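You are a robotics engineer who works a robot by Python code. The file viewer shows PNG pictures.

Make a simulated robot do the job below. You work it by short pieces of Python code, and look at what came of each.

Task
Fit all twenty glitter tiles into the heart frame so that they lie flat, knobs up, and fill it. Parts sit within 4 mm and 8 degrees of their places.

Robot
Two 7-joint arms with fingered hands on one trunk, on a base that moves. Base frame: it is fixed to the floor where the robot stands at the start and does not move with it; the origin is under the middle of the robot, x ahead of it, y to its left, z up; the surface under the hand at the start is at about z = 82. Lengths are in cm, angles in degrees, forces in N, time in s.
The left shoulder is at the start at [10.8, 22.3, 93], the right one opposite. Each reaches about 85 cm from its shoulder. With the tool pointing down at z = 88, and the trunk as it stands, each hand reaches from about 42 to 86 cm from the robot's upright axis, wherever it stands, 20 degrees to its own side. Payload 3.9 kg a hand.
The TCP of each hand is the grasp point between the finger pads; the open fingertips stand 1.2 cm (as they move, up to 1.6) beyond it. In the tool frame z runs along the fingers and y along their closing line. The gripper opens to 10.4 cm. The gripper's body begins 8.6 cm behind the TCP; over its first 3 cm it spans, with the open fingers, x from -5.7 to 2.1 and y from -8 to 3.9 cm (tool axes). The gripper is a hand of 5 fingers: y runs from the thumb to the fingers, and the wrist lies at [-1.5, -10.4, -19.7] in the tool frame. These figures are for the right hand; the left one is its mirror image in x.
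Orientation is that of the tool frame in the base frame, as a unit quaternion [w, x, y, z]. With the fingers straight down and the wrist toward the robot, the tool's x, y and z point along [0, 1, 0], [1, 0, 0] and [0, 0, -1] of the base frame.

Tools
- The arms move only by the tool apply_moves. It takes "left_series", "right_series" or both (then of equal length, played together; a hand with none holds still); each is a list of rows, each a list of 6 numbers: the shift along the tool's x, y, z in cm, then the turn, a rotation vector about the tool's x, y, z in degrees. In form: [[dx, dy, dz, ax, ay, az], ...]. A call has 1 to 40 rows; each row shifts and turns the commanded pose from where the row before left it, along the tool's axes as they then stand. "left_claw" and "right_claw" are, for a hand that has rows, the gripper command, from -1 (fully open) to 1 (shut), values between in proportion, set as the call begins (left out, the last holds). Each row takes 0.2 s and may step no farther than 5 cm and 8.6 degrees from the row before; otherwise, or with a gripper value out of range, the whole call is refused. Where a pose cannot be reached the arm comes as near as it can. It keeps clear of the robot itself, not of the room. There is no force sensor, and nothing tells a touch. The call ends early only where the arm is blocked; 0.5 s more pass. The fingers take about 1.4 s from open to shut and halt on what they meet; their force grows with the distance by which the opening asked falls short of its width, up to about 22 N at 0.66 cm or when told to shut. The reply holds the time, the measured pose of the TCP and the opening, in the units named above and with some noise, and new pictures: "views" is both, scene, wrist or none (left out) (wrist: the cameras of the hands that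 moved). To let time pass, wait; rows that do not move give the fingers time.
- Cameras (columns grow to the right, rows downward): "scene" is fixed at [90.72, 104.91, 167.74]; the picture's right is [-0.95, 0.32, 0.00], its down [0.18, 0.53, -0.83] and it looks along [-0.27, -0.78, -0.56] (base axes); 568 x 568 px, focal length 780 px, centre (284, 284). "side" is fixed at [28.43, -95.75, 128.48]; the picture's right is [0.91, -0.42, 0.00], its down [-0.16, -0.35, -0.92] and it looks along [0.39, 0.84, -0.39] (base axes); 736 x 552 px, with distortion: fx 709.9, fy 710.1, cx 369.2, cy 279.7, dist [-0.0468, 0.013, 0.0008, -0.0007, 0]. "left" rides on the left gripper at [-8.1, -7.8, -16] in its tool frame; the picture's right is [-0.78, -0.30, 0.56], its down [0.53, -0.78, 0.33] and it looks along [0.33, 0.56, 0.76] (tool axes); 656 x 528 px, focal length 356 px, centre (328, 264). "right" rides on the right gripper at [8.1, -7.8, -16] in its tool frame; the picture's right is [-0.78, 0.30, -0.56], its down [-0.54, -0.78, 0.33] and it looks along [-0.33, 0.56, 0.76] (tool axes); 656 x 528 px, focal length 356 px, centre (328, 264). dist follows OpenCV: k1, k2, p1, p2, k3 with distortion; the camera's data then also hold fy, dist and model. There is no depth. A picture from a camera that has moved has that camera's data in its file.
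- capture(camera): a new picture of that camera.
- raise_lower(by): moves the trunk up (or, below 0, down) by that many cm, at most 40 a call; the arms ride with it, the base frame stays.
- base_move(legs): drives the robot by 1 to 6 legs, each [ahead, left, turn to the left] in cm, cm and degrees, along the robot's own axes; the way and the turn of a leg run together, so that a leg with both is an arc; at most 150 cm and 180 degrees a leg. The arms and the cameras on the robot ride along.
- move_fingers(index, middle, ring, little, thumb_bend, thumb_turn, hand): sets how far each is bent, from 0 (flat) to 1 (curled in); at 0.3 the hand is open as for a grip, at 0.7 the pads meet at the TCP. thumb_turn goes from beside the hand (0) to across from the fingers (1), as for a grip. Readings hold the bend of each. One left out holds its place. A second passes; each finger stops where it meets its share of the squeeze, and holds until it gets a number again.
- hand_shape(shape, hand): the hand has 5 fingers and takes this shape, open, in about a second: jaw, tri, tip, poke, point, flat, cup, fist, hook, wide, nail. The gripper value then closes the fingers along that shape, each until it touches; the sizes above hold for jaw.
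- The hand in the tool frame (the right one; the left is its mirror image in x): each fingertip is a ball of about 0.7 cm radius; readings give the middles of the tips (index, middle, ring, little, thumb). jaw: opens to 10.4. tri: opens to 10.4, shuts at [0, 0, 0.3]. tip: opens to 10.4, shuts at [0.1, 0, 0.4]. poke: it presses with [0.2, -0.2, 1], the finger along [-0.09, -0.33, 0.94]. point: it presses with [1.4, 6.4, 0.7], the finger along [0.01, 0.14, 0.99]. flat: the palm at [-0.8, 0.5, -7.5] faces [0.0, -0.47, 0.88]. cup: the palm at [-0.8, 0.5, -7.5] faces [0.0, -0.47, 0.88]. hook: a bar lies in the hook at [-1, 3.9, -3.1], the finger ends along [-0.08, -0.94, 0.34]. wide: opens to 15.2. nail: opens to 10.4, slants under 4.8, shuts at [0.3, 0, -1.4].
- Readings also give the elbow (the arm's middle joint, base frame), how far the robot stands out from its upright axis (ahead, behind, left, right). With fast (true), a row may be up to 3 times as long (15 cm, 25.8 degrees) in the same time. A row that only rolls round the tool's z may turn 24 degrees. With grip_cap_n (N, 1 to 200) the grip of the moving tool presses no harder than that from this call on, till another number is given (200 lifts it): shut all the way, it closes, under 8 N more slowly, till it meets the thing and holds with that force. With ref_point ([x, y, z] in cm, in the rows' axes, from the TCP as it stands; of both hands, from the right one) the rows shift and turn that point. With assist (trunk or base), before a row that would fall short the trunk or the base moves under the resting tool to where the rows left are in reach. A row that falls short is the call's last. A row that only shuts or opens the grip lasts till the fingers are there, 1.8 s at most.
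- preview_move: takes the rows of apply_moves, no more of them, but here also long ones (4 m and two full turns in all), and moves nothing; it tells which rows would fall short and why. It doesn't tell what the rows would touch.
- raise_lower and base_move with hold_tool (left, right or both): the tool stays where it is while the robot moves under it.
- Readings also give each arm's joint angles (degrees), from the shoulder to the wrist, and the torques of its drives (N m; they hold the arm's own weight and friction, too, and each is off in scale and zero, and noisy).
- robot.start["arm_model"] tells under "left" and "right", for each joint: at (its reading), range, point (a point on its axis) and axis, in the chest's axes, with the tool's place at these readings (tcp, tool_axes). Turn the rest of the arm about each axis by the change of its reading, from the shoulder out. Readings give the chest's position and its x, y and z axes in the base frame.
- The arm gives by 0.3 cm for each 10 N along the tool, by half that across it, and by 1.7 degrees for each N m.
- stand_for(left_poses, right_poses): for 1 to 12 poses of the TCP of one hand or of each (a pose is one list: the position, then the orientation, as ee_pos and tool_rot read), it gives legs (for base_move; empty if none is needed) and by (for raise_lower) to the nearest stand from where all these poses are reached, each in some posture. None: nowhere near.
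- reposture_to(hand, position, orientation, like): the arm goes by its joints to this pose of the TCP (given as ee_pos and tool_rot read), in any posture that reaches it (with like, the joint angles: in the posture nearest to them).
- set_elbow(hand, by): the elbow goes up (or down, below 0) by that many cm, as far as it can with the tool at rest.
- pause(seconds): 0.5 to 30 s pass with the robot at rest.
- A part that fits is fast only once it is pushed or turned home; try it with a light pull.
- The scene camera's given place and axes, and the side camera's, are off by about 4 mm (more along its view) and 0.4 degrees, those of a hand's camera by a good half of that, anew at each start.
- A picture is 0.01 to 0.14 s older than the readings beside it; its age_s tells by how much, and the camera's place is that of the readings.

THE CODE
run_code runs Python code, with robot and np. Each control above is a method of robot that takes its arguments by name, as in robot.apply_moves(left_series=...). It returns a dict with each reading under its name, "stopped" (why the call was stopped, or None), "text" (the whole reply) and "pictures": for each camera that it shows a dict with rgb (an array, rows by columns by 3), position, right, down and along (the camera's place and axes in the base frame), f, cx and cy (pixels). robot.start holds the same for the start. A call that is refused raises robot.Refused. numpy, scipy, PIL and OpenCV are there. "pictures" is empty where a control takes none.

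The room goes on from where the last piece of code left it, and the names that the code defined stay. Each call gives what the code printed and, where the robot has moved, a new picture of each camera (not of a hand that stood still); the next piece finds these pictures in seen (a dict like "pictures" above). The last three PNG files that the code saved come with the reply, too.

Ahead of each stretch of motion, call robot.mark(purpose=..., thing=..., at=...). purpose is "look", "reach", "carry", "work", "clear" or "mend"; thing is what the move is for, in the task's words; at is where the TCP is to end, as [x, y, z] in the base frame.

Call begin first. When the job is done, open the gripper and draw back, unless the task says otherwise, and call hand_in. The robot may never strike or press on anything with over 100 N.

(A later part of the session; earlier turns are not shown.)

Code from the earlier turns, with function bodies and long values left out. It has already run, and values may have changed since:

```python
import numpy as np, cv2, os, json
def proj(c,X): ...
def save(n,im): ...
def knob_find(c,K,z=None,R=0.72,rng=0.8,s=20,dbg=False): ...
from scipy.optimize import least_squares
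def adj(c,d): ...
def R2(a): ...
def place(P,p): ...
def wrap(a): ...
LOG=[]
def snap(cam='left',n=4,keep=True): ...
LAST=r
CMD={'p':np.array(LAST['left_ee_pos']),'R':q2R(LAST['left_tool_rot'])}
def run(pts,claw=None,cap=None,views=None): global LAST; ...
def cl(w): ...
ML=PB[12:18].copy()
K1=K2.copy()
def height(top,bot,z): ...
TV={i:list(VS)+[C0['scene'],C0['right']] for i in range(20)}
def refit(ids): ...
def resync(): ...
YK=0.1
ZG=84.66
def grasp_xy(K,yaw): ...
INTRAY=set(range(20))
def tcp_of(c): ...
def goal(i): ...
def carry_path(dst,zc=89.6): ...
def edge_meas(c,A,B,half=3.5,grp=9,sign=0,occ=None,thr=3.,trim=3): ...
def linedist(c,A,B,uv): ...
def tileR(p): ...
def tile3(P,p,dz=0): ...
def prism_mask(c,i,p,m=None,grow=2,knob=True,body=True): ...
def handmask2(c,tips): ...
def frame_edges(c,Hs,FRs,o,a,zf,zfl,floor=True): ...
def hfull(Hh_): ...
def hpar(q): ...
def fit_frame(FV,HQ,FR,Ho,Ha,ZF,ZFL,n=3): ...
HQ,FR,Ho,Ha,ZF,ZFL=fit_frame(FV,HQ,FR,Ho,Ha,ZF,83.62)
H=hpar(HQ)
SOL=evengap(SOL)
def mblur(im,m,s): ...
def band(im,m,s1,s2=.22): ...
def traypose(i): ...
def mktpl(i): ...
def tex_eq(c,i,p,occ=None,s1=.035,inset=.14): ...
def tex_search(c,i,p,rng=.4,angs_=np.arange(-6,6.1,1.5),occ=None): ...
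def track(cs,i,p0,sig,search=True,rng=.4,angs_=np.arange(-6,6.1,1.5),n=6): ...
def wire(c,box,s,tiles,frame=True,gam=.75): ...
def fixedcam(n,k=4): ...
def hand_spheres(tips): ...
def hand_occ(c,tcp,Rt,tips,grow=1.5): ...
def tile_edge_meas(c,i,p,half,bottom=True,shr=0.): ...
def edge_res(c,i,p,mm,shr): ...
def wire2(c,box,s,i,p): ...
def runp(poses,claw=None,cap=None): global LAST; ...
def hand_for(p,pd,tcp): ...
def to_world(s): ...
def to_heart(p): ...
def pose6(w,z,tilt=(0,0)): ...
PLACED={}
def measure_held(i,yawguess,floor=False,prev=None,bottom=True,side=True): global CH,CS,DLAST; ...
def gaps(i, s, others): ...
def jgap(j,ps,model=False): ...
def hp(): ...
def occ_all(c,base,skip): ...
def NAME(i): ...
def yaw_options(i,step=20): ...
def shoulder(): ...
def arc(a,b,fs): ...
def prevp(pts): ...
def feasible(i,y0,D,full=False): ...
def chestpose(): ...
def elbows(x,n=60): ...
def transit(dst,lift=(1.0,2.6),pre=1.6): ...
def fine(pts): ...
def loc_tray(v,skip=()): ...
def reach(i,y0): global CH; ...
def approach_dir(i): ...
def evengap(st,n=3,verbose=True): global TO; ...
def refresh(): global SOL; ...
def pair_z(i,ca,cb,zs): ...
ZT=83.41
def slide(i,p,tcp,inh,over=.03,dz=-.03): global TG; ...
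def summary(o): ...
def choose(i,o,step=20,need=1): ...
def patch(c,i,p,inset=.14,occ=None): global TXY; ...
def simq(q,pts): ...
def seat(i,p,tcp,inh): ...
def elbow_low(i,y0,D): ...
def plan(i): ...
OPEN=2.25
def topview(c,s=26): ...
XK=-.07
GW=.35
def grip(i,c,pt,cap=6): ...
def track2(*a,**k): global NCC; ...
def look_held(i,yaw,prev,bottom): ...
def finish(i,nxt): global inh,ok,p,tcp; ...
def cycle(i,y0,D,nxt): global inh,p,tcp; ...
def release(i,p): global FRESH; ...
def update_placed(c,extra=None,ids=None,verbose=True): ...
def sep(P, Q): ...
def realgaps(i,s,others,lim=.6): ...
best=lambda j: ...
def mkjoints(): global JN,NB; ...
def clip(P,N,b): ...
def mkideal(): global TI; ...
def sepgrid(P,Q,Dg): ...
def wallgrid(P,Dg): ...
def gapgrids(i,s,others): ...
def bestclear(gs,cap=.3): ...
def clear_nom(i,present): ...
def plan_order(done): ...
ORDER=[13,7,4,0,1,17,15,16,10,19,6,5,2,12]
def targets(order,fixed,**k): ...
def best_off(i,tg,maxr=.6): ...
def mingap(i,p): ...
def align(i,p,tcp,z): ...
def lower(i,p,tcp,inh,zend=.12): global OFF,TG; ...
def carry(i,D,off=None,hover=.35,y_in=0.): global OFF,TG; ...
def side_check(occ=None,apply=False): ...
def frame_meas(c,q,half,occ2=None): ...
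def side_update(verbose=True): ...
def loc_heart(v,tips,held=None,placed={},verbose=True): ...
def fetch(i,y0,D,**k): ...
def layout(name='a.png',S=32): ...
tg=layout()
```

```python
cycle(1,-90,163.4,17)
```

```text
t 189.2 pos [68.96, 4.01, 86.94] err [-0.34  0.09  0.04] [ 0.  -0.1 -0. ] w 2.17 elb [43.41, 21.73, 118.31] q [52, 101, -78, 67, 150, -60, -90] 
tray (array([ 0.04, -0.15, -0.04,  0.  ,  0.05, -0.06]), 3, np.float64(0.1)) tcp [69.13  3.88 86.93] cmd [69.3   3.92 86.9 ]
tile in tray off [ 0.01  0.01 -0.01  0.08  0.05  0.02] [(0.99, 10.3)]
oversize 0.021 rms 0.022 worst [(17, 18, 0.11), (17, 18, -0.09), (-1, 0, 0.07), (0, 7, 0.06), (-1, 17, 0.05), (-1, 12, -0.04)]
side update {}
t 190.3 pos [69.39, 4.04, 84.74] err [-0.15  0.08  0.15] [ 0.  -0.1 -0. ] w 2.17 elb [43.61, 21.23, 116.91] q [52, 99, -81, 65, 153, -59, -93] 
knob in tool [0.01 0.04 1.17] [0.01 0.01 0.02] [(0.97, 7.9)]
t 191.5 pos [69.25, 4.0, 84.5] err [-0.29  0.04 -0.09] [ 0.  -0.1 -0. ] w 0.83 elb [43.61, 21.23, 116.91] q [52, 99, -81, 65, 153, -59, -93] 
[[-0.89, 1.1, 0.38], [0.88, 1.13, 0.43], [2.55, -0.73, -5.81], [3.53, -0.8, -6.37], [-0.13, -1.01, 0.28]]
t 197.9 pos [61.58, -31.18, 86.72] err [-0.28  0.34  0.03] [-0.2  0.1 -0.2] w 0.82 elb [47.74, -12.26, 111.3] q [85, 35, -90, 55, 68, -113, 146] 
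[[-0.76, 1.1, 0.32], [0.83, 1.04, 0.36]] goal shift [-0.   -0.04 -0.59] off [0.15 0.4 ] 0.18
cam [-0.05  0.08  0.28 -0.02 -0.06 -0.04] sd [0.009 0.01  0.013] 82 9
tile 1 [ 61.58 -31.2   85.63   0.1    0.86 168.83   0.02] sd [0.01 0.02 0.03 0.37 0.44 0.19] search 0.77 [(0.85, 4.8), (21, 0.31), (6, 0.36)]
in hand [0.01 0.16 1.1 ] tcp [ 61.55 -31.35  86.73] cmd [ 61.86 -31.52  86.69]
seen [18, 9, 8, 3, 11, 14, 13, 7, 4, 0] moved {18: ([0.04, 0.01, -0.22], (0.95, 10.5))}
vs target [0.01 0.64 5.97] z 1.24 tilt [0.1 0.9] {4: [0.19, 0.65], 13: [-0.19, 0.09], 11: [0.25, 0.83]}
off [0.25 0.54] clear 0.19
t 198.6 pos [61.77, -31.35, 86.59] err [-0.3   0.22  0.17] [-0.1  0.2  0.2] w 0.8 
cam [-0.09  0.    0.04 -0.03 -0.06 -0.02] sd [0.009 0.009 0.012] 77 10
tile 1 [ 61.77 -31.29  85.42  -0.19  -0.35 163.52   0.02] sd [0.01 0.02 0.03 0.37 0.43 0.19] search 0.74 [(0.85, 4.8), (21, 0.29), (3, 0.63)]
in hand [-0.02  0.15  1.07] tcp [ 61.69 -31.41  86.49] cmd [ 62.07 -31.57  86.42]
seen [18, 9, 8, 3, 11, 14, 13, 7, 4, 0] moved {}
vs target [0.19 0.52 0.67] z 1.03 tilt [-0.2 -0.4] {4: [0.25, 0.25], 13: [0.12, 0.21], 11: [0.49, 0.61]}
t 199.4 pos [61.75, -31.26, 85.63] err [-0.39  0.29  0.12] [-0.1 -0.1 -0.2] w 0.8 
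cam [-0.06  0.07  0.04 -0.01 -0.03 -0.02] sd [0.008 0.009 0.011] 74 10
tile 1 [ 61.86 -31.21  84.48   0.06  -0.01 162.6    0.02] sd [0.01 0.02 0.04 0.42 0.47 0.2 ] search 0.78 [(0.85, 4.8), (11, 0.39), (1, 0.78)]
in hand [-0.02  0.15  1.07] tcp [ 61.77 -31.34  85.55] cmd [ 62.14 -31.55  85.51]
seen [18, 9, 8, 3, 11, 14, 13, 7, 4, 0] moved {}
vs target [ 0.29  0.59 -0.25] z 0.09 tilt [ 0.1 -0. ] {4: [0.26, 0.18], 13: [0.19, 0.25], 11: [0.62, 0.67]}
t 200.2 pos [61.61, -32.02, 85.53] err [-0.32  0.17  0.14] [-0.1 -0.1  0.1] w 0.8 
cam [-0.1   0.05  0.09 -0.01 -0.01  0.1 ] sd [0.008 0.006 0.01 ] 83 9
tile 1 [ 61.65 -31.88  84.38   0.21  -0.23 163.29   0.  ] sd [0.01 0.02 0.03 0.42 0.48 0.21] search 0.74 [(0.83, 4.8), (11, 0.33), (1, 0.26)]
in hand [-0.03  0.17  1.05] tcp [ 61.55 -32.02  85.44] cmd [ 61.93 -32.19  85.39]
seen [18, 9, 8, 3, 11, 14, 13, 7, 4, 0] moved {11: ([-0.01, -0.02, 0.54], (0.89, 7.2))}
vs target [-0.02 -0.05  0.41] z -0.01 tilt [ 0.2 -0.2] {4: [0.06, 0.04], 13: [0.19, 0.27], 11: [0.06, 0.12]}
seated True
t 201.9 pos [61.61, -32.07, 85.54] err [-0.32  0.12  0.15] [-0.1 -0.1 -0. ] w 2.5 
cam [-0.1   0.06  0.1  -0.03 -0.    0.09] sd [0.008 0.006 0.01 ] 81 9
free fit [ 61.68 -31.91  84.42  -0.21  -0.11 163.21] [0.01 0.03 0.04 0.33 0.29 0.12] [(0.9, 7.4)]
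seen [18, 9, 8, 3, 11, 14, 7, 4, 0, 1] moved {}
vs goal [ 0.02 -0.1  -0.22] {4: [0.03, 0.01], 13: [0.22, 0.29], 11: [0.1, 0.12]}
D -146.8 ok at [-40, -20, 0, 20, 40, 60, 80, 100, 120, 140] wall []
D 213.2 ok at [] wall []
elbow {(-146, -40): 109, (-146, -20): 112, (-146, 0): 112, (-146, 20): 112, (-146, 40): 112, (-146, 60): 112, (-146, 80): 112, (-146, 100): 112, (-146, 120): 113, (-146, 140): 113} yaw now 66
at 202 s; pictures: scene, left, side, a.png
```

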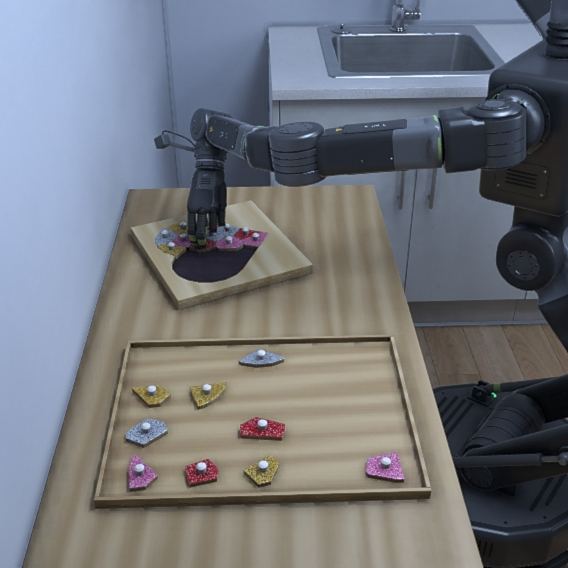

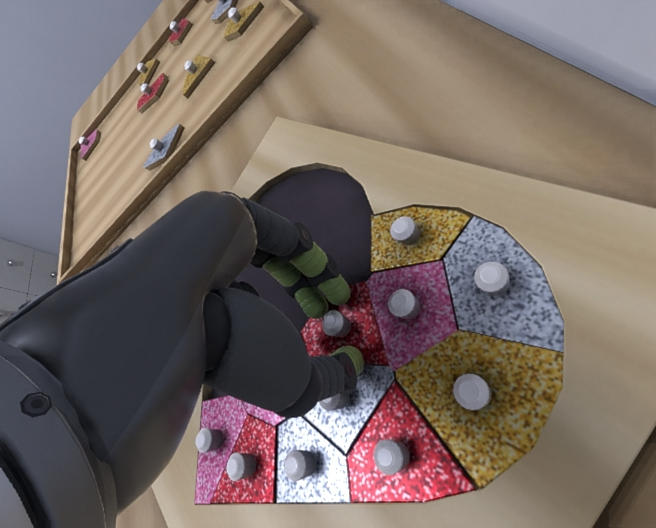

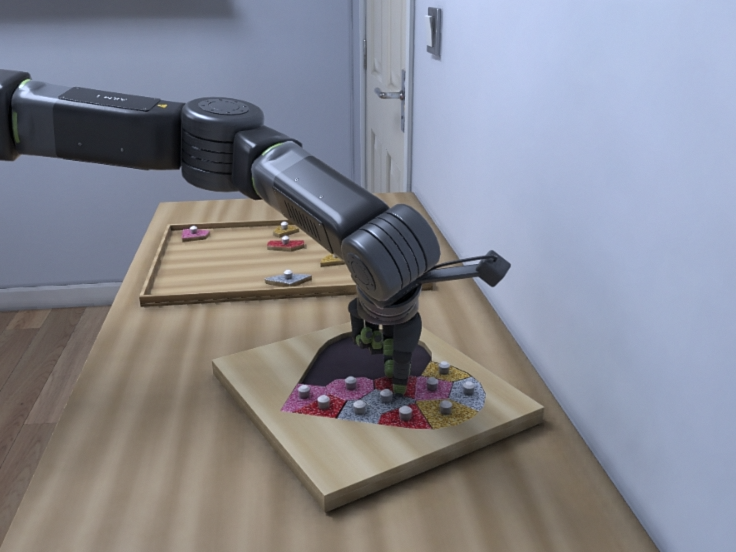

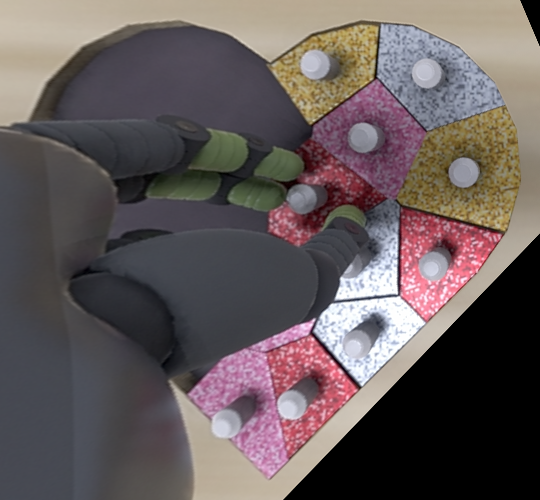

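```python
print(feasible(17,110,-146.8))
p,tcp,inh=fetch(17,110,-146.8)
```

```text
ok
t 207.2 pos [68.23, 30.24, 86.84] err [-0.11  0.12 -0.06] [ 0.2  0.3 -0.1] w 2.47 elb [41.28, 24.2, 114.87] q [88, 104, -103, 62, 69, -96, 125] 
tray (array([-0.21,  0.06, -0.08,  0.01,  0.  , -0.03]), 2, np.float64(0.03)) tcp [68.   30.26 86.79] cmd [68.34 30.12 86.9 ]
tile in tray off [-0.   -0.   -0.   -0.    0.   -0.05] [(0.95, 6.6)]
oversize 0.021 rms 0.02 worst [(17, 18, 0.08), (17, 18, -0.08), (-1, 0, 0.06), (0, 7, 0.06), (10, 12, -0.04), (-1, 17, 0.04)]
side update {18: [-0.08, -0.02, 0.23], 9: [-0.07, -0.02, 0.25]}
t 208.2 pos [68.46, 30.22, 84.71] err [-0.16  0.26 -0.03] [ 0.1  0.1 -0.1] w 2.47 elb [41.92, 23.4, 114.66] q [87, 102, -108, 60, 73, -91, 126] 
knob in tool [-0.01  0.09  1.2 ] [0.03 0.01 0.05] [(0.84, 5.4)]
t 209.8 pos [68.45, 30.22, 84.73] err [-0.17  0.26 -0.01] [ 0.2  0.3 -0.1] w 0.72 elb [41.92, 23.4, 114.66] q [87, 102, -108, 60, 73, -92, 126] 
[[-0.91, 0.98, 0.43], [1.02, 0.79, 0.49], [2.52, -0.73, -5.97], [3.58, -0.78, -6.57], [0.0, -1.28, 0.31]]
t 215.8 pos [54.02, -25.21, 86.8] err [-0.27  0.23  0.11] [-0.1 -0.1 -0.1] w 0.29 elb [48.81, 11.78, 113.53] q [80, 78, -93, 119, 44, -63, 74] 
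[[-0.89, 0.9, 0.35], [0.9, 0.94, 0.47]] goal shift [-0.03  0.01 -0.4 ] off [0.49 0.34] 0.15
Traceback (most recent call last):
  File "code83", line 2, in <module>
    p,tcp,inh=fetch(17,110,-146.8)
              ~~~~~^^^^^^^^^^^^^^^
  File "code74", line 57, in fetch
    f=LAST['left_fingertips'];assert .55<LAST['left_grip_width']<1.15 and abs(f[0][1]-f[1][1])<.55,'lopsided';return carry(i,D,**k)
                                                                                                                     ~~~~~^^^^^^^^^
  File "code70", line 41, in carry
    return look_held(i,w[2],None,True)
  File "code63", line 8, in look_held
    assert LAST['left_grip_width']>.5,'hand is empty'
           ^^^^^^^^^^^^^^^^^^^^^^^^^^
AssertionError: hand is empty
at 216 s; pictures: scene, left, side
```

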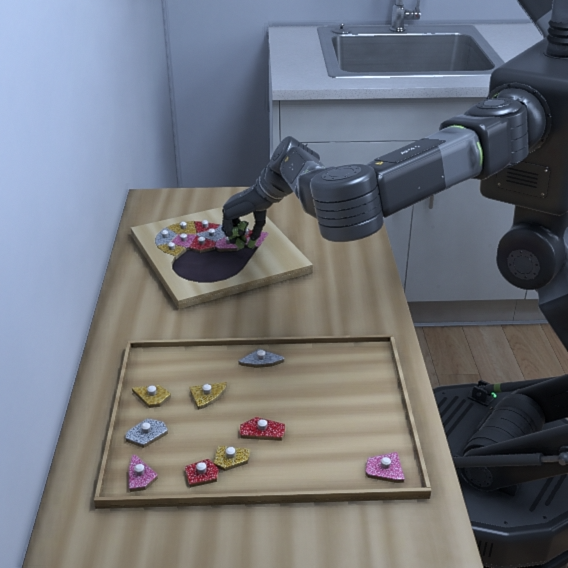

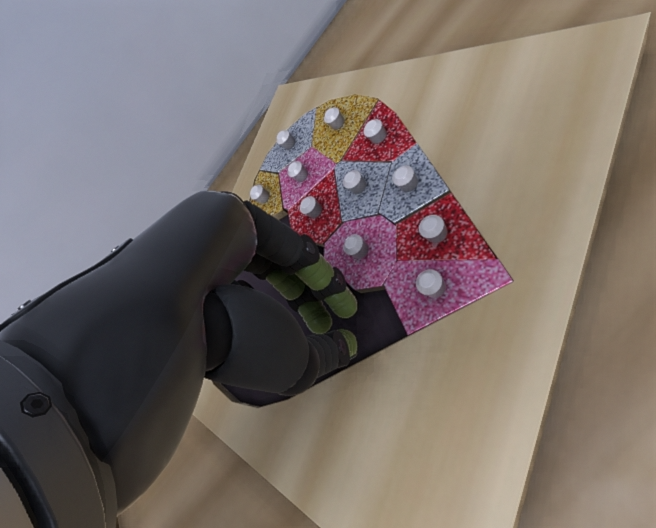

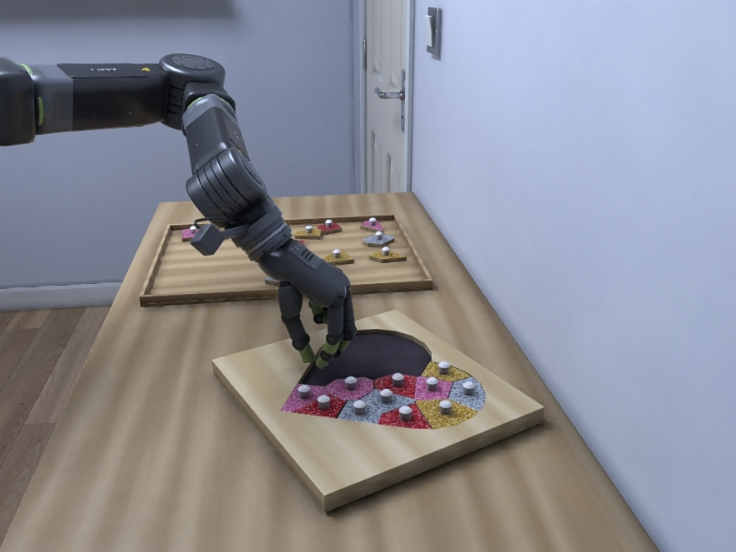

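```python
prev=9
for k,(x,r) in enumerate(LOG):
    w=r['left_grip_width']
    if w<1.3 and prev>1.3:
        for kk in (k,k+1):
            if kk<len(LOG):
                rr=LOG[kk][1];f=rr['left_fingertips'];print(kk,rr['t'],rr['left_grip_width'],f[0],f[1],f[4])
        print()
    prev=w
print(XK,YK,GW,OPEN); print(LAST['text'])
```

```text
2 19.2 0.7 [-0.94, 0.91, 0.39] [0.86, 1.15, 0.45] [-0.04, -1.07, 0.3]
3 24.1 0.65 [-0.84, 0.81, 0.42] [0.86, 1.15, 0.45] [0.05, -1.09, 0.33]

9 34.4 0.66 [-0.92, 0.93, 0.36] [0.85, 0.92, 0.36] [0.07, -1.28, 0.29]
10 40.8 0.67 [-0.82, 0.96, 0.44] [0.77, 0.9, 0.46] [-0.09, -1.19, 0.24]

16 51.6 0.76 [-0.91, 0.68, 0.38] [0.9, 1.18, 0.51] [-0.01, -1.32, 0.36]
17 56.7 0.73 [-0.9, 0.82, 0.43] [0.9, 1.18, 0.51] [-0.02, -1.17, 0.23]

23 68.1 0.96 [-0.89, 1.1, 0.41] [0.97, 0.68, 0.39] [0.02, -1.27, 0.21]
24 73.6 0.82 [-0.89, 1.1, 0.41] [0.93, 0.77, 0.35] [0.02, -1.17, 0.27]

30 84.1 0.82 [-0.92, 0.5, 0.47] [0.91, 1.09, 0.4] [0.01, -1.38, 0.27]
31 89.1 0.01 [-0.75, 0.18, 0.37] [0.83, 0.33, 0.3] [-0.02, -0.62, 0.22]

37 96.9 0.81 [-0.94, 1.06, 0.46] [0.88, 1.25, 0.27] [-0.03, -0.97, 0.34]
38 99.4 0.87 [-0.93, 0.98, 0.43] [0.87, 1.15, 0.28] [-0.11, -0.98, 0.16]

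44 111.0 0.6 [-0.86, 0.85, 0.34] [0.92, 0.86, 0.4] [-0.05, -1.2, 0.34]
45 116.7 0.69 [-0.82, 0.92, 0.35] [0.92, 0.86, 0.4] [0.02, -1.19, 0.12]

53 130.7 0.68 [-0.83, 0.98, 0.47] [0.9, 0.88, 0.39] [-0.1, -1.24, 0.25]
54 135.6 0.72 [-0.86, 0.95, 0.29] [0.9, 0.88, 0.39] [-0.06, -1.16, 0.32]

60 145.0 0.9 [-0.86, 1.08, 0.37] [0.82, 1.09, 0.26] [-0.04, -1.21, 0.31]
61 150.2 0.77 [-0.74, 0.89, 0.4] [0.93, 1.06, 0.27] [0.06, -1.15, 0.23]

68 161.2 0.86 [-0.89, 0.99, 0.35] [0.84, 1.17, 0.39] [0.03, -1.08, 0.3]
69 166.0 0.61 [-0.89, 0.89, 0.43] [0.87, 1.09, 0.4] [0.03, -1.08, 0.3]

77 176.4 0.74 [-0.76, 1.16, 0.4] [0.89, 1.08, 0.39] [-0.07, -1.17, 0.31]
78 179.9 0.66 [-0.92, 1.01, 0.43] [0.89, 1.08, 0.39] [0.09, -0.99, 0.32]

85 191.5 0.83 [-0.89, 1.1, 0.38] [0.88, 1.13, 0.43] [-0.13, -1.01, 0.28]
86 197.9 0.82 [-0.76, 1.1, 0.32] [0.83, 1.04, 0.36] [0.11, -1.03, 0.31]

93 209.8 0.72 [-0.91, 0.98, 0.43] [1.02, 0.79, 0.49] [0.0, -1.28, 0.31]
94 215.8 0.29 [-0.89, 0.9, 0.35] [0.9, 0.94, 0.47] [0.05, -1.01, 0.2]

-0.07 0.1 0.35 2.25
t: 215.8
left_ee_pos: [54.02, -25.21, 86.8]
left_tool_rot: [0.001, 0.896, 0.444, 0.0]
left_grip_width: 0.29
left_shape: tri
left_bend: [0.68, 0.69, 0.95, 0.96, 0.69, 1.0]
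left_fingertips: [[-0.89, 0.9, 0.35], [0.9, 0.94, 0.47], [2.54, -0.73, -5.43], [3.68, -0.75, -6.24], [0.05, -1.01, 0.2]]
left_joint angles: [80.5, 77.9, -93.2, 119.3, 43.5, -63.2, 73.9]
left_joint torques: [8.29, 3.96, 7.5, 0.81, -0.71, 0.28, 0.01]
left_elbow: [48.81, 11.78, 113.53]
right_ee_pos: [9.76, -57.86, 130.84]
right_tool_rot: [-0.001, 0.957, 0.291, 0.002]
right_grip_width: 10.37
right_shape: jaw
right_bend: [0.3, 0.3, 0.3, 0.3, 0.3, 0.97]
right_fingertips: [[0.65, 5.84, 0.3], [-1.12, 5.95, 0.35], [-2.75, 5.92, -0.03], [-4.32, 5.63, -1.93], [0.0, -5.98, 0.24]]
right_joint angles: [118.7, 31.8, -57.7, 85.1, 77.1, -114.7, 47.9]
right_joint torques: [10.35, -2.82, 3.89, -0.54, -0.29, 0.4, 0.06]
right_elbow: [-18.28, -53.45, 128.77]
left joints allow a turn about the tool's z of: [220.0, -110.0]
trunk travel left (down, up): [-26.6, 12.6]
robot x, y, heading: [-1.63, -8.73, -56.2]
stands out: [54.8, 38.4, 60.8, 46.0]
chest position: [-2.72, -7.87, 115.58]
chest axes: [[0.5566, -0.829, -0.0549], [0.8302, 0.5574, -0.0009], [0.0314, -0.045, 0.9985]]
at 216 s; pictures: none, as the robot has not moved
```

```python
s_=fixedcam('scene',8)
im=s_['rgb'][400:510,110:310];save('a.png',cv2.resize(np.clip(im,0,255).astype(np.uint8),None,fx=6,fy=6,interpolation=cv2.INTER_CUBIC))
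```

```text
at 216 s; pictures: a.png
```

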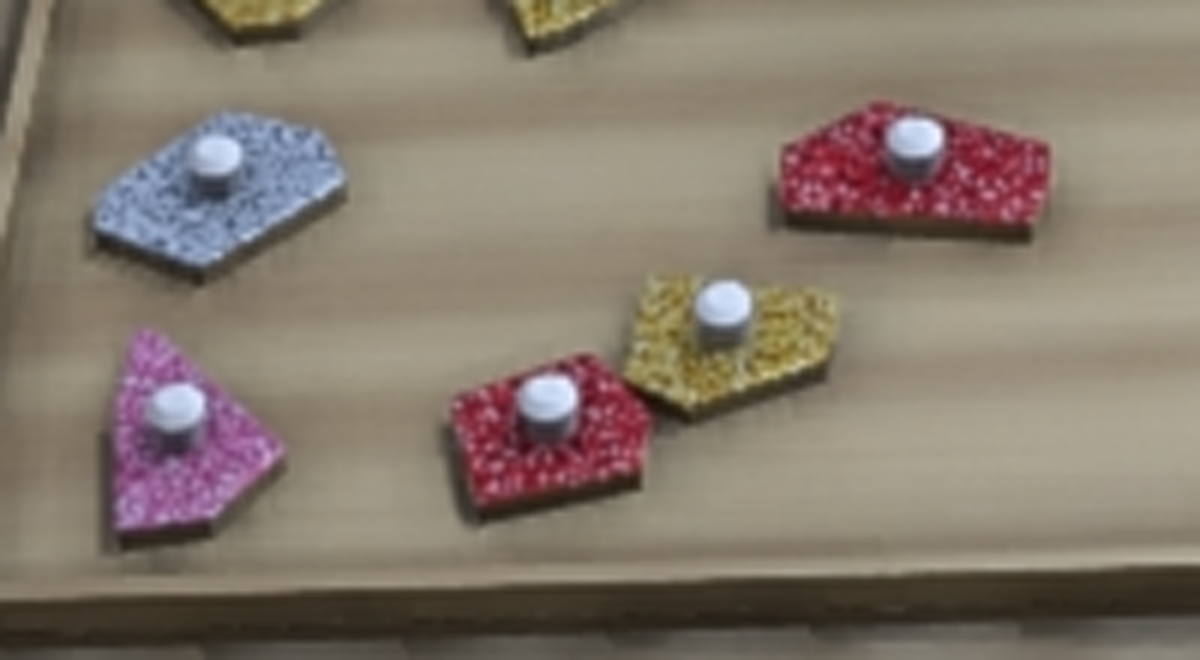

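```python
s_['occ']=np.zeros(s_['rgb'].shape[:2],np.uint8)
for j in sorted(INTRAY):
    k=knob_find(s_,K1[j]);pj,sd,info,sc=track([s_],j,traypose(j),[.3,.3,.004,.05,.05,3],True,.4,np.arange(-6,6.1,1.5))
    print(j,K1[j].round(2),(k[2]-K1[j]).round(2),(pj-traypose(j)).round(2),info)
# ray through knob of 17
def backp(c,uv,z):
    f=lambda x:proj(c,np.r_[x,z])-uv
    return np.r_[least_squares(f,[70,20]).x,z]
k0=backp(s_,np.array([110+724/6-.5,400+300/6-.5]),K1[17,2]);k=knob_find(s_,k0);print(k0,k[2])
best=[]
for a in range(-180,180,4):
    sc,pp,_=tex_search(s_,17,np.r_[k[2][:2],ZT,0,0,a],.24,[0]);best.append((sc,a,pp))
best.sort(key=lambda x:-x[0]);print([(round(b[0],2),b[1]) for b in best[:5]])
P17,sd,info,sc=track([s_],17,best[0][2],[.3,.3,.004,.05,.05,3],True,.3,np.arange(-3,3.1,1.5));print(P17.round(2),sd.round(2),info)
save('a.png',wire(s_,(170,420,290,500),8,{17:P17,16:traypose(16)},False))
```

```text
2 [60.97  6.38 84.46] [0.01 0.01 0.  ] [ 0.01 -0.01 -0.    0.    0.   -0.4 ] [(0.43, 9.4)]
5 [80.07  9.2  84.46] [0.03 0.01 0.  ] [ 0.03 -0.   -0.    0.   -0.    0.3 ] [(0.52, 9.0)]
6 [71.74 11.76 84.46] [-0.    0.01  0.  ] [ 0.03  0.02  0.   -0.    0.   -0.07] [(0.54, 11.0)]
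10 [82.52 17.14 84.46] [-0.    0.02  0.  ] [ 0.01 -0.    0.    0.   -0.   -0.23] [(0.69, 11.6)]
12 [65.86 22.27 84.46] [0.01 0.02 0.  ] [ 0.01  0.    0.   -0.01  0.    0.03] [(0.64, 13.7)]
15 [84.97 25.09 84.46] [ 0.01 -0.01  0.  ] [ 0.01  0.    0.   -0.01 -0.   -0.08] [(0.69, 6.8)]
16 [76.64 27.65 84.46] [0.   0.03 0.  ] [ 0.04 -0.01 -0.   -0.    0.   -0.17] [(0.67, 7.9)]
19 [51.65 35.35 84.46] [0. 0. 0.] [ 0.01 -0.01 -0.    0.01  0.01  0.12] [(0.71, 12.4)]
[71.911923   26.03419567 84.45577154] [71.93265374 26.14908812 84.45577154]
[(np.float64(0.65), -48), (np.float64(0.56), -44), (np.float64(0.29), -52), (np.float64(0.24), -40), (np.float64(0.22), -56)]
[ 71.96  26.16  83.41  -0.01  -0.   -46.67] [0.01 0.01 0.   0.05 0.05 0.23] [(0.69, 8.7)]
at 216 s; pictures: a.png
```

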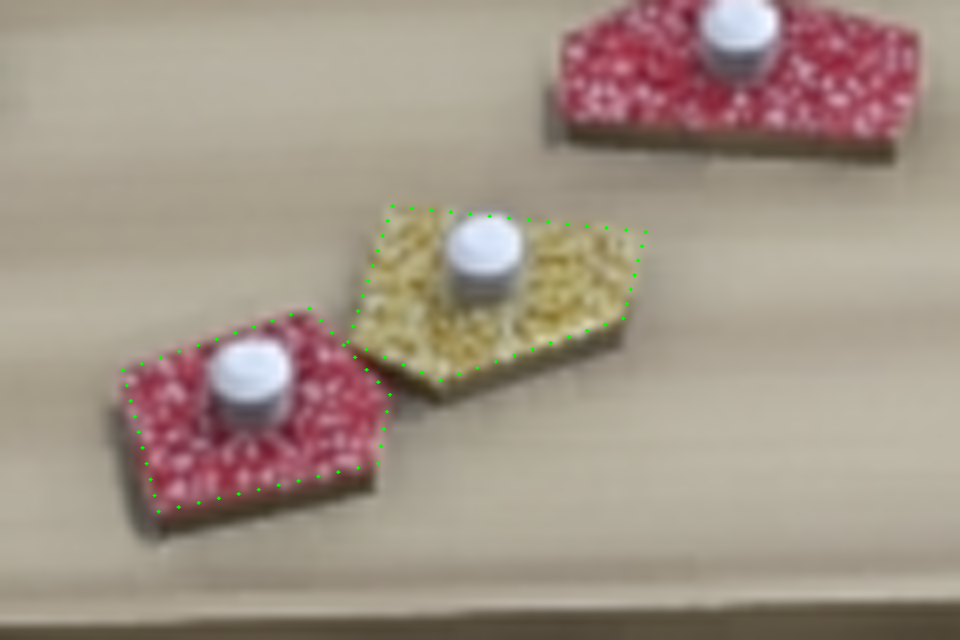

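```python
YK=.24;GW=.2
def grip(i,c,pt,cap=6):
    tcp,Rt=tcp_of(c);y=CMD['yaw'];want=np.r_[pt[:2]-Rt[:2,:2]@[XK,YK],pt[2]+1.22];e=np.r_[CMD['p']+want-tcp,y]
    run([e+[0,0,1.,0],e+[0,0,.3,0],e])
    v=snap(n=2);c2=adj(v,ML);c2['occ']=handmask2(c2,LAST['left_fingertips']);c2['ks']=c.get('ks',1.);tcp,Rt=tcp_of(c2)
    q0=np.r_[tcp+Rt@[XK,YK,1.22],0,0,pt[5]];q,sd,inf,sc=track([c2],i,q0,[.2,.2,.1,.1,.1,.3],True,.4,[0]);k=(q[:3]-tcp)@Rt;print('knob in tool',k.round(2),sd[:3].round(2),inf)
    rows=[e]
    if inf and inf[0][0]>.7 and (abs(k[0]-XK)>.09 or k[1]<.13 or k[1]>.42):
        e=e+np.r_[Rt[:2,:2]@(k[:2]-[XK,YK]),0,0];rows=[e,e]
    r=run(rows,claw=cl(GW),cap=cap);print(r['left_fingertips']);INTRAY.discard(i)
def gripok():
    f=LAST['left_fingertips'];return .5<LAST['left_grip_width']<1.15 and abs(f[0][1]-f[1][1])<.45 and (f[0][1]+f[1][1])/2>.87
def fetch(i,y0,D,**k):
    c,pt=reach(i,y0);assert np.abs(pt-traypose(i))[:2].max()<.25;refresh();mkideal();side_update();grip(i,c,pt)
    assert gripok(),'doubtful grip';return carry(i,D,**k)
K17=K1[17].copy();K1[17,:2]=P17[:2]
print(feasible(17,63,-100.1))
g=grasp_xy(K1[17],63);K1[17]=K17
robot.mark(purpose='mend',thing=NAME(17),at=[*map(float,g),ZG])
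run(fine(transit([*g,86.9,63])),claw=cl(OPEN))
v=snap(n=4);c,info=loc_tray(v);CH=c;print('tray',info,'tcp',tcp_of(c)[0].round(2),'cmd',CMD['p'].round(2))
pt,sd,inf,sc=track([c],17,P17,[.2,.2,.005,.05,.05,2],True,.3,[0]);print((pt-P17).round(2),inf)
save('a.png',wire(c,(260,220,460,420),5,{17:pt},False))
```

```text
ok
t 220.8 pos [71.65, 26.04, 86.95] err [-0.2   0.09  0.05] [-0.1  0.1 -0.1] w 2.12 elb [38.52, 26.84, 116.64] q [83, 111, -101, 80, 59, -72, 99] 
tray (array([-0.05,  0.18,  0.05, -0.01, -0.04,  0.05]), 4, np.float64(0.89)) tcp [71.58 26.07 86.9 ] cmd [71.85 25.95 86.9 ]
[-0.01  0.    0.    0.01  0.01 -0.01] [(0.94, 7.1)]
at 221 s; pictures: scene, left, side, a.png
```

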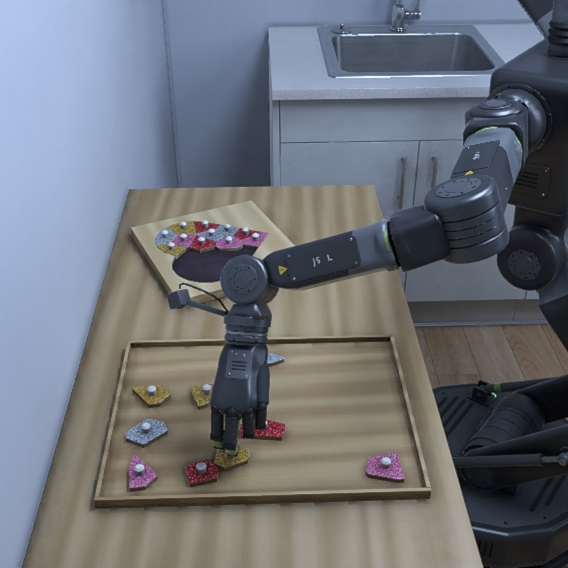

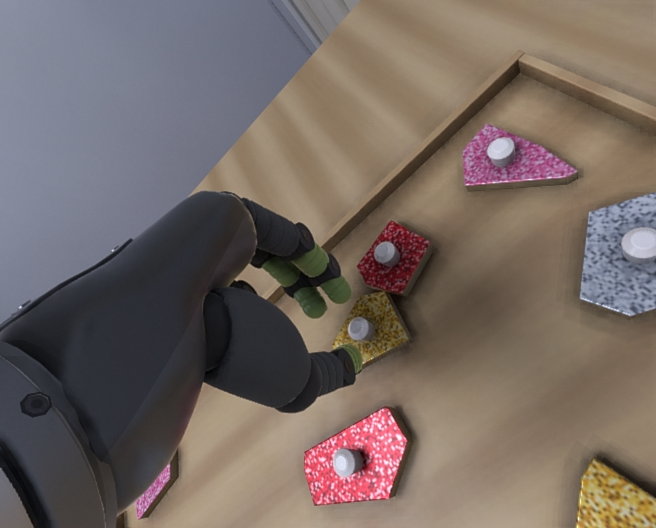

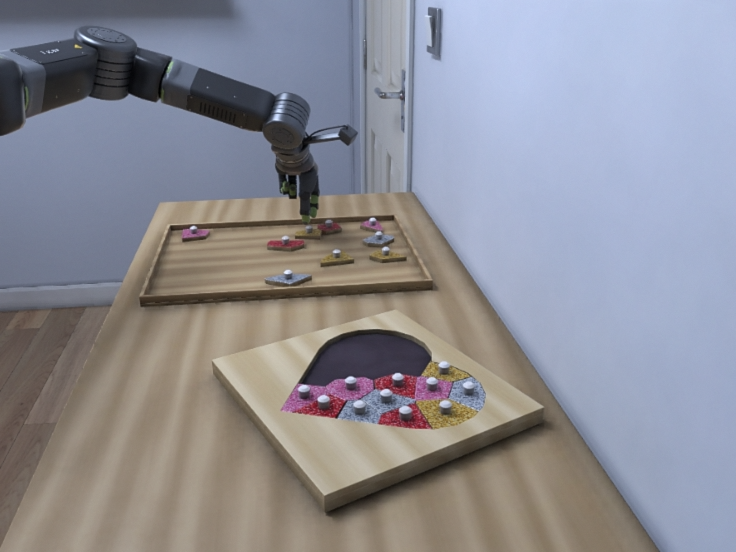

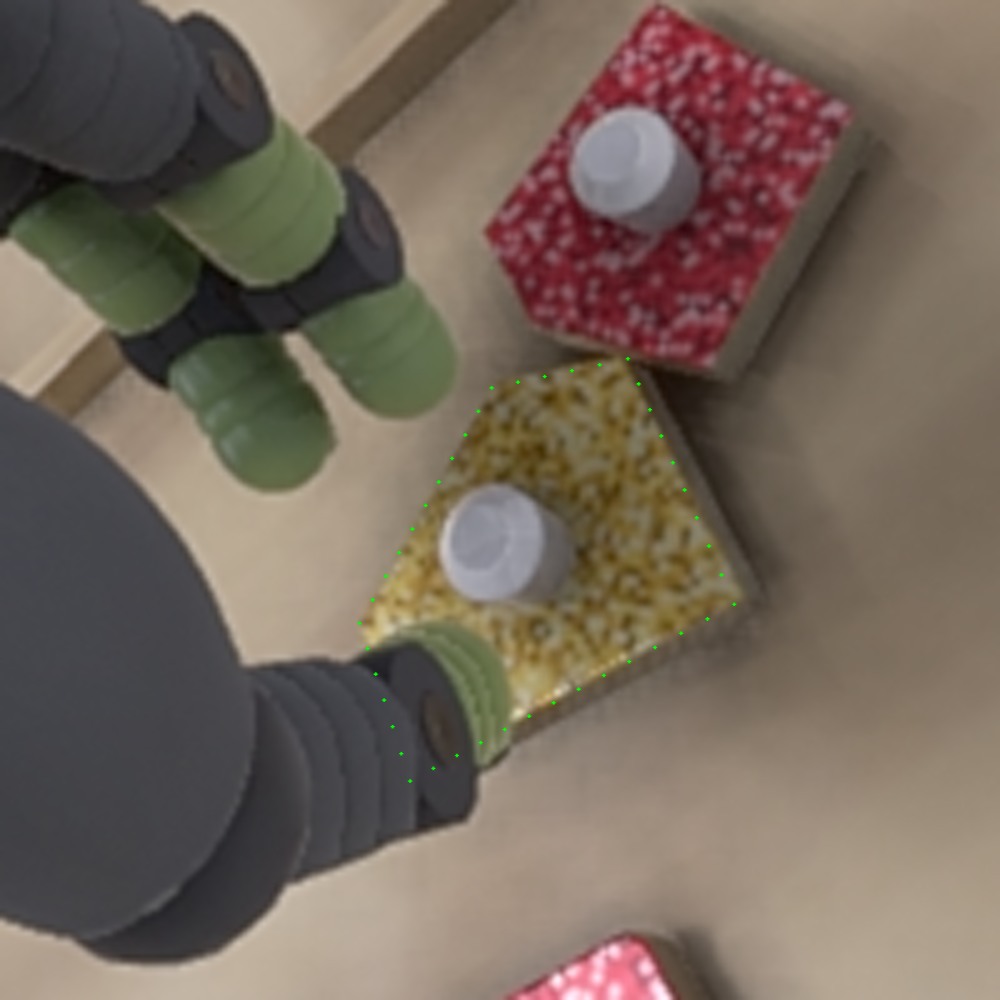

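```python
for j in (16,15,10,12):
    pj,sd,inf,sc=track([c],j,traypose(j),[.2,.2,.005,.05,.05,2],True,.3,[0]);print(j,(pj-traypose(j)).round(2),inf)
grip(17,c,pt);print(gripok(),LAST['left_bend'])
```

```text
16 [ 0.03  0.    0.    0.    0.01 -0.08] [(0.97, 8.9)]
15 [-0.01  0.    0.    0.    0.   -0.01] [(0.72, 8.6)]
10 [-0.01 -0.01  0.    0.   -0.   -0.09] [(0.92, 8.2)]
12 [ 0.    0.    0.   -0.    0.03  0.02] [(0.96, 15.4)]
t 221.6 pos [71.82, 26.05, 84.61] err [-0.22  0.19 -0.02] [-0.1  0.1 -0.1] w 2.12 elb [39.18, 26.05, 116.49] q [82, 109, -105, 78, 59, -68, 101] 
knob in tool [-0.18  0.09  1.1 ] [0.01 0.02 0.04] [(0.88, 5.8)]
t 222.5 pos [71.98, 25.99, 84.7] err [-0.09  0.32  0.07] [-0.1  0.1 -0.1] w 0.22 elb [39.35, 25.79, 116.32] q [82, 109, -105, 78, 59, -69, 102] 
[[-1.0, 0.85, 0.48], [0.92, 1.12, 0.41], [2.54, -0.73, -5.43], [3.68, -0.75, -6.24], [0.06, -1.11, 0.45]]
False [0.67, 0.66, 0.95, 0.96, 0.69, 1.0]
at 223 s; pictures: scene, left, side
```

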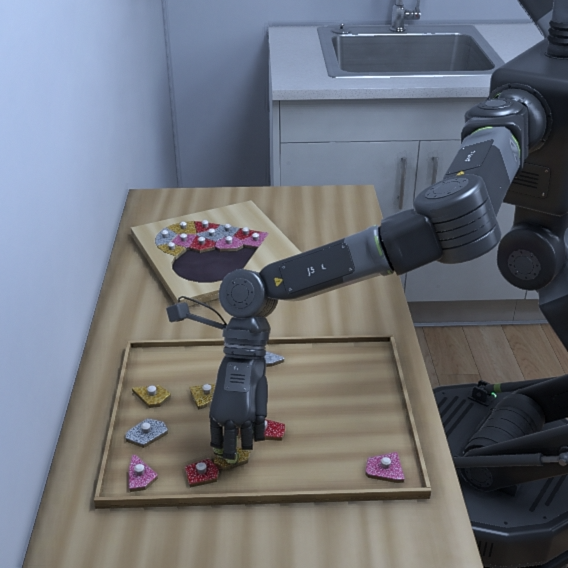

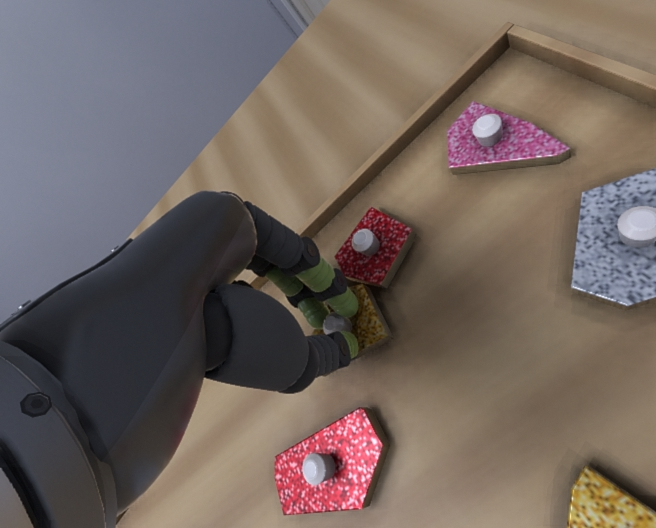

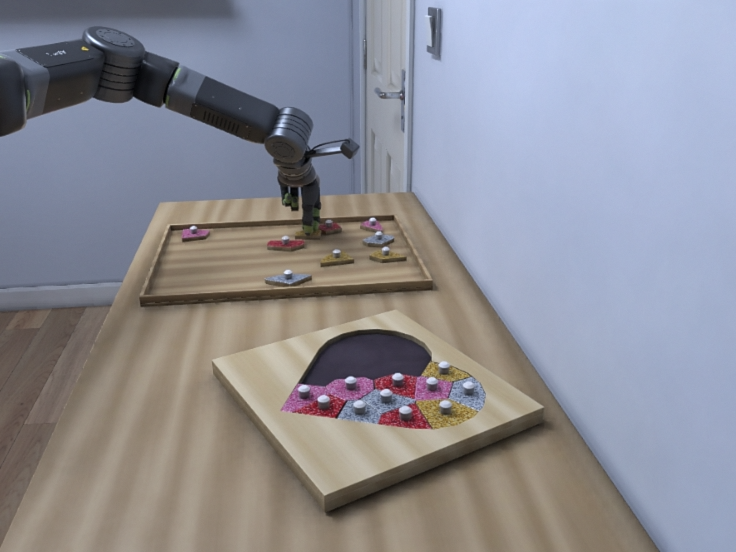

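```python
for _ in range(4):
    r=robot.capture(camera='left');print({k:r[k] for k in r if k in('t','left_grip_width','left_fingertips','left_bend')}, list(r.keys())[:8])
v=snap(n=4);c2=adj(v,ML);c2['occ']=handmask2(c2,LAST['left_fingertips']);tcp,Rt=tcp_of(c2)
q,sd,inf,sc=track([c2],17,np.r_[tcp+Rt@[0,.15,1.22],0,0,pt[5]],[.2,.2,.1,1,1,3],True,.4,np.arange(-6,6.1,1.5));print(q.round(2),((q[:3]-tcp)@Rt).round(2),inf)
save('a.png',wire(c2,(280,265,410,385),8,{17:q},False))
```

```text
{} ['stopped', 'text', 'taken', 'pictures']
{} ['stopped', 'text', 'taken', 'pictures']
{} ['stopped', 'text', 'taken', 'pictures']
{} ['stopped', 'text', 'taken', 'pictures']
[ 72.05  26.08  83.41   0.18  -0.33 -46.94] [0.03 0.2  1.2 ] [(0.82, 3.0)]
at 223 s; pictures: a.png
```

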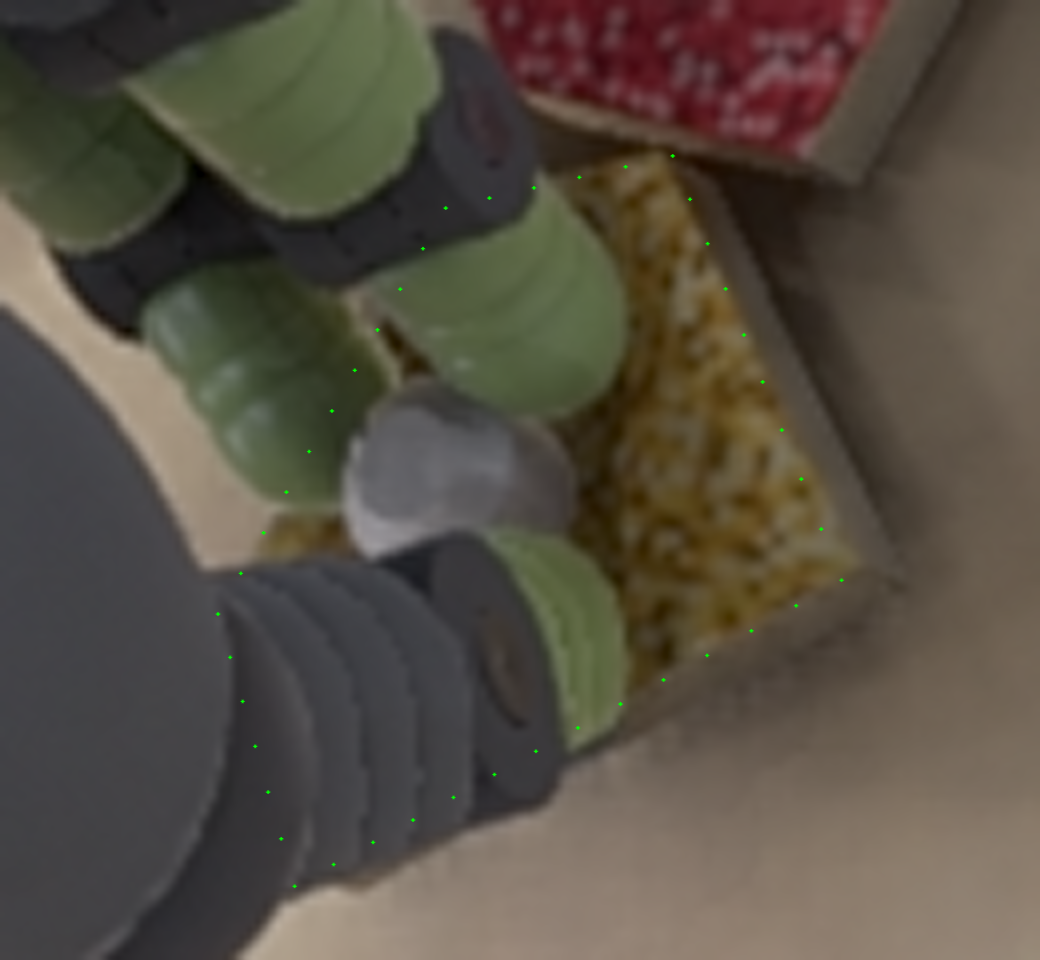

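```python
r=robot.pause(seconds=.5);LAST=r;print(r['t'],r['left_grip_width'],r['left_fingertips'],r['left_bend'],gripok())
```

```text
223.0 0.69 [[-0.89, 0.91, 0.35], [0.92, 1.12, 0.41], [2.5, -0.71, -5.93], [3.64, -0.83, -6.55], [0.02, -0.98, 0.25]] [0.68, 0.66, 0.98, 0.99, 0.68, 1.0] True
at 223 s; pictures: scene, left, side
```

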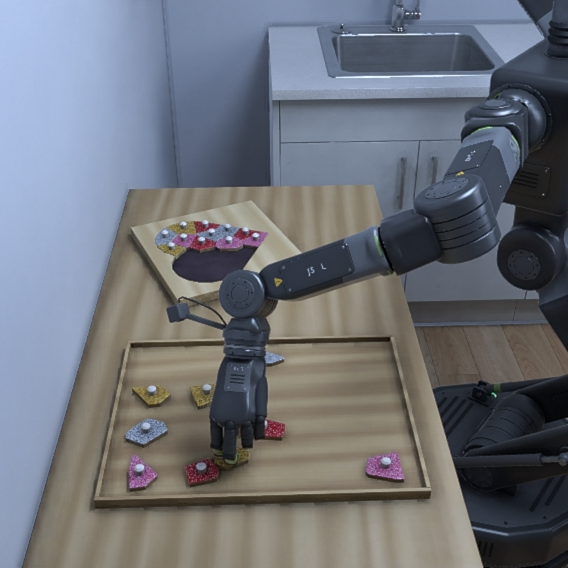

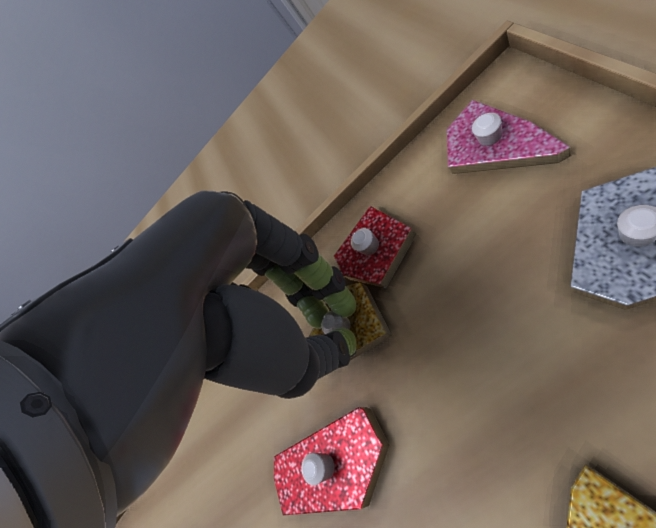

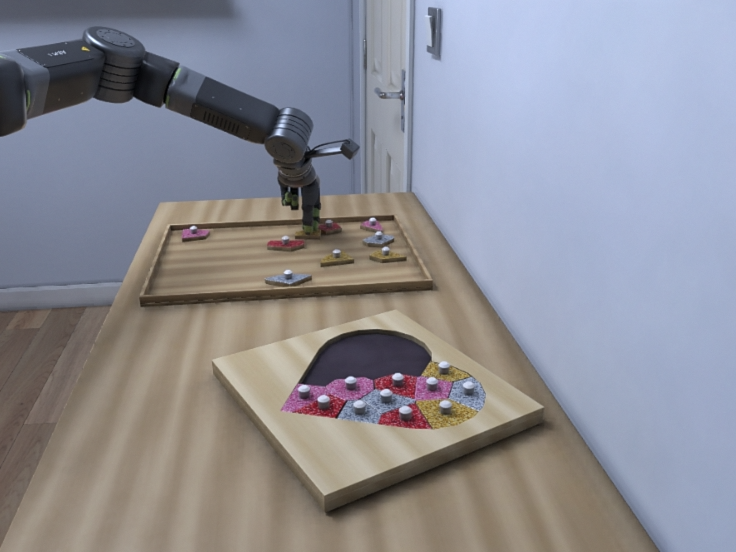

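```python
for j in (12,10,15,16): TV[j].append(c)
refresh();mkideal();side_update()
p,tcp,inh=carry(17,-100.1,y_in=-46.9)
```

```text
oversize 0.02 rms 0.019 worst [(17, 18, 0.08), (17, 18, -0.08), (-1, 0, 0.07), (0, 7, 0.05), (-1, 3, -0.04), (-1, 17, 0.04)]
side update {}
t 228.0 pos [54.08, -25.26, 86.81] err [-0.21  0.19  0.12] [-0.3  0.4  0. ] w 0.53 elb [48.7, 11.95, 113.33] q [78, 78, -91, 119, 44, -63, 73] 
[[-0.87, 1.03, 0.46], [0.92, 1.12, 0.41]] goal shift [-0.03  0.01 -0.41] off [0.49 0.34] 0.15
cam [ 0.06 -0.14  0.25  0.13 -0.08  0.06] sd [0.016 0.012 0.016] 71 10
tile 17 [  54.41  -25.52   85.61    0.37   -1.79 -144.96    0.01] sd [0.02 0.01 0.03 0.69 0.58 0.33] search 0.79 [(0.87, 3.1), (15, 0.66), (7, 0.16)]
in hand [0.06 0.28 1.18] tcp [ 54.15 -25.4   86.79] cmd [ 54.29 -25.45  86.69]
seen [18, 9, 8, 3, 11, 14, 13, 7, 4, 0, 1] moved {14: ([-0.04, 0.02, -0.02], (0.96, 18.4)), 7: ([-0.05, 0.03, -0.21], (0.91, 13.6))}
vs target [0.67 0.31 2.24] z 1.22 tilt [ 0.4 -1.8] {-1: [0.39, 0.24], 18: [0.85, 0.97], 13: [0.13, -0.02]}
at 228 s; pictures: scene, left, side, a.png
```

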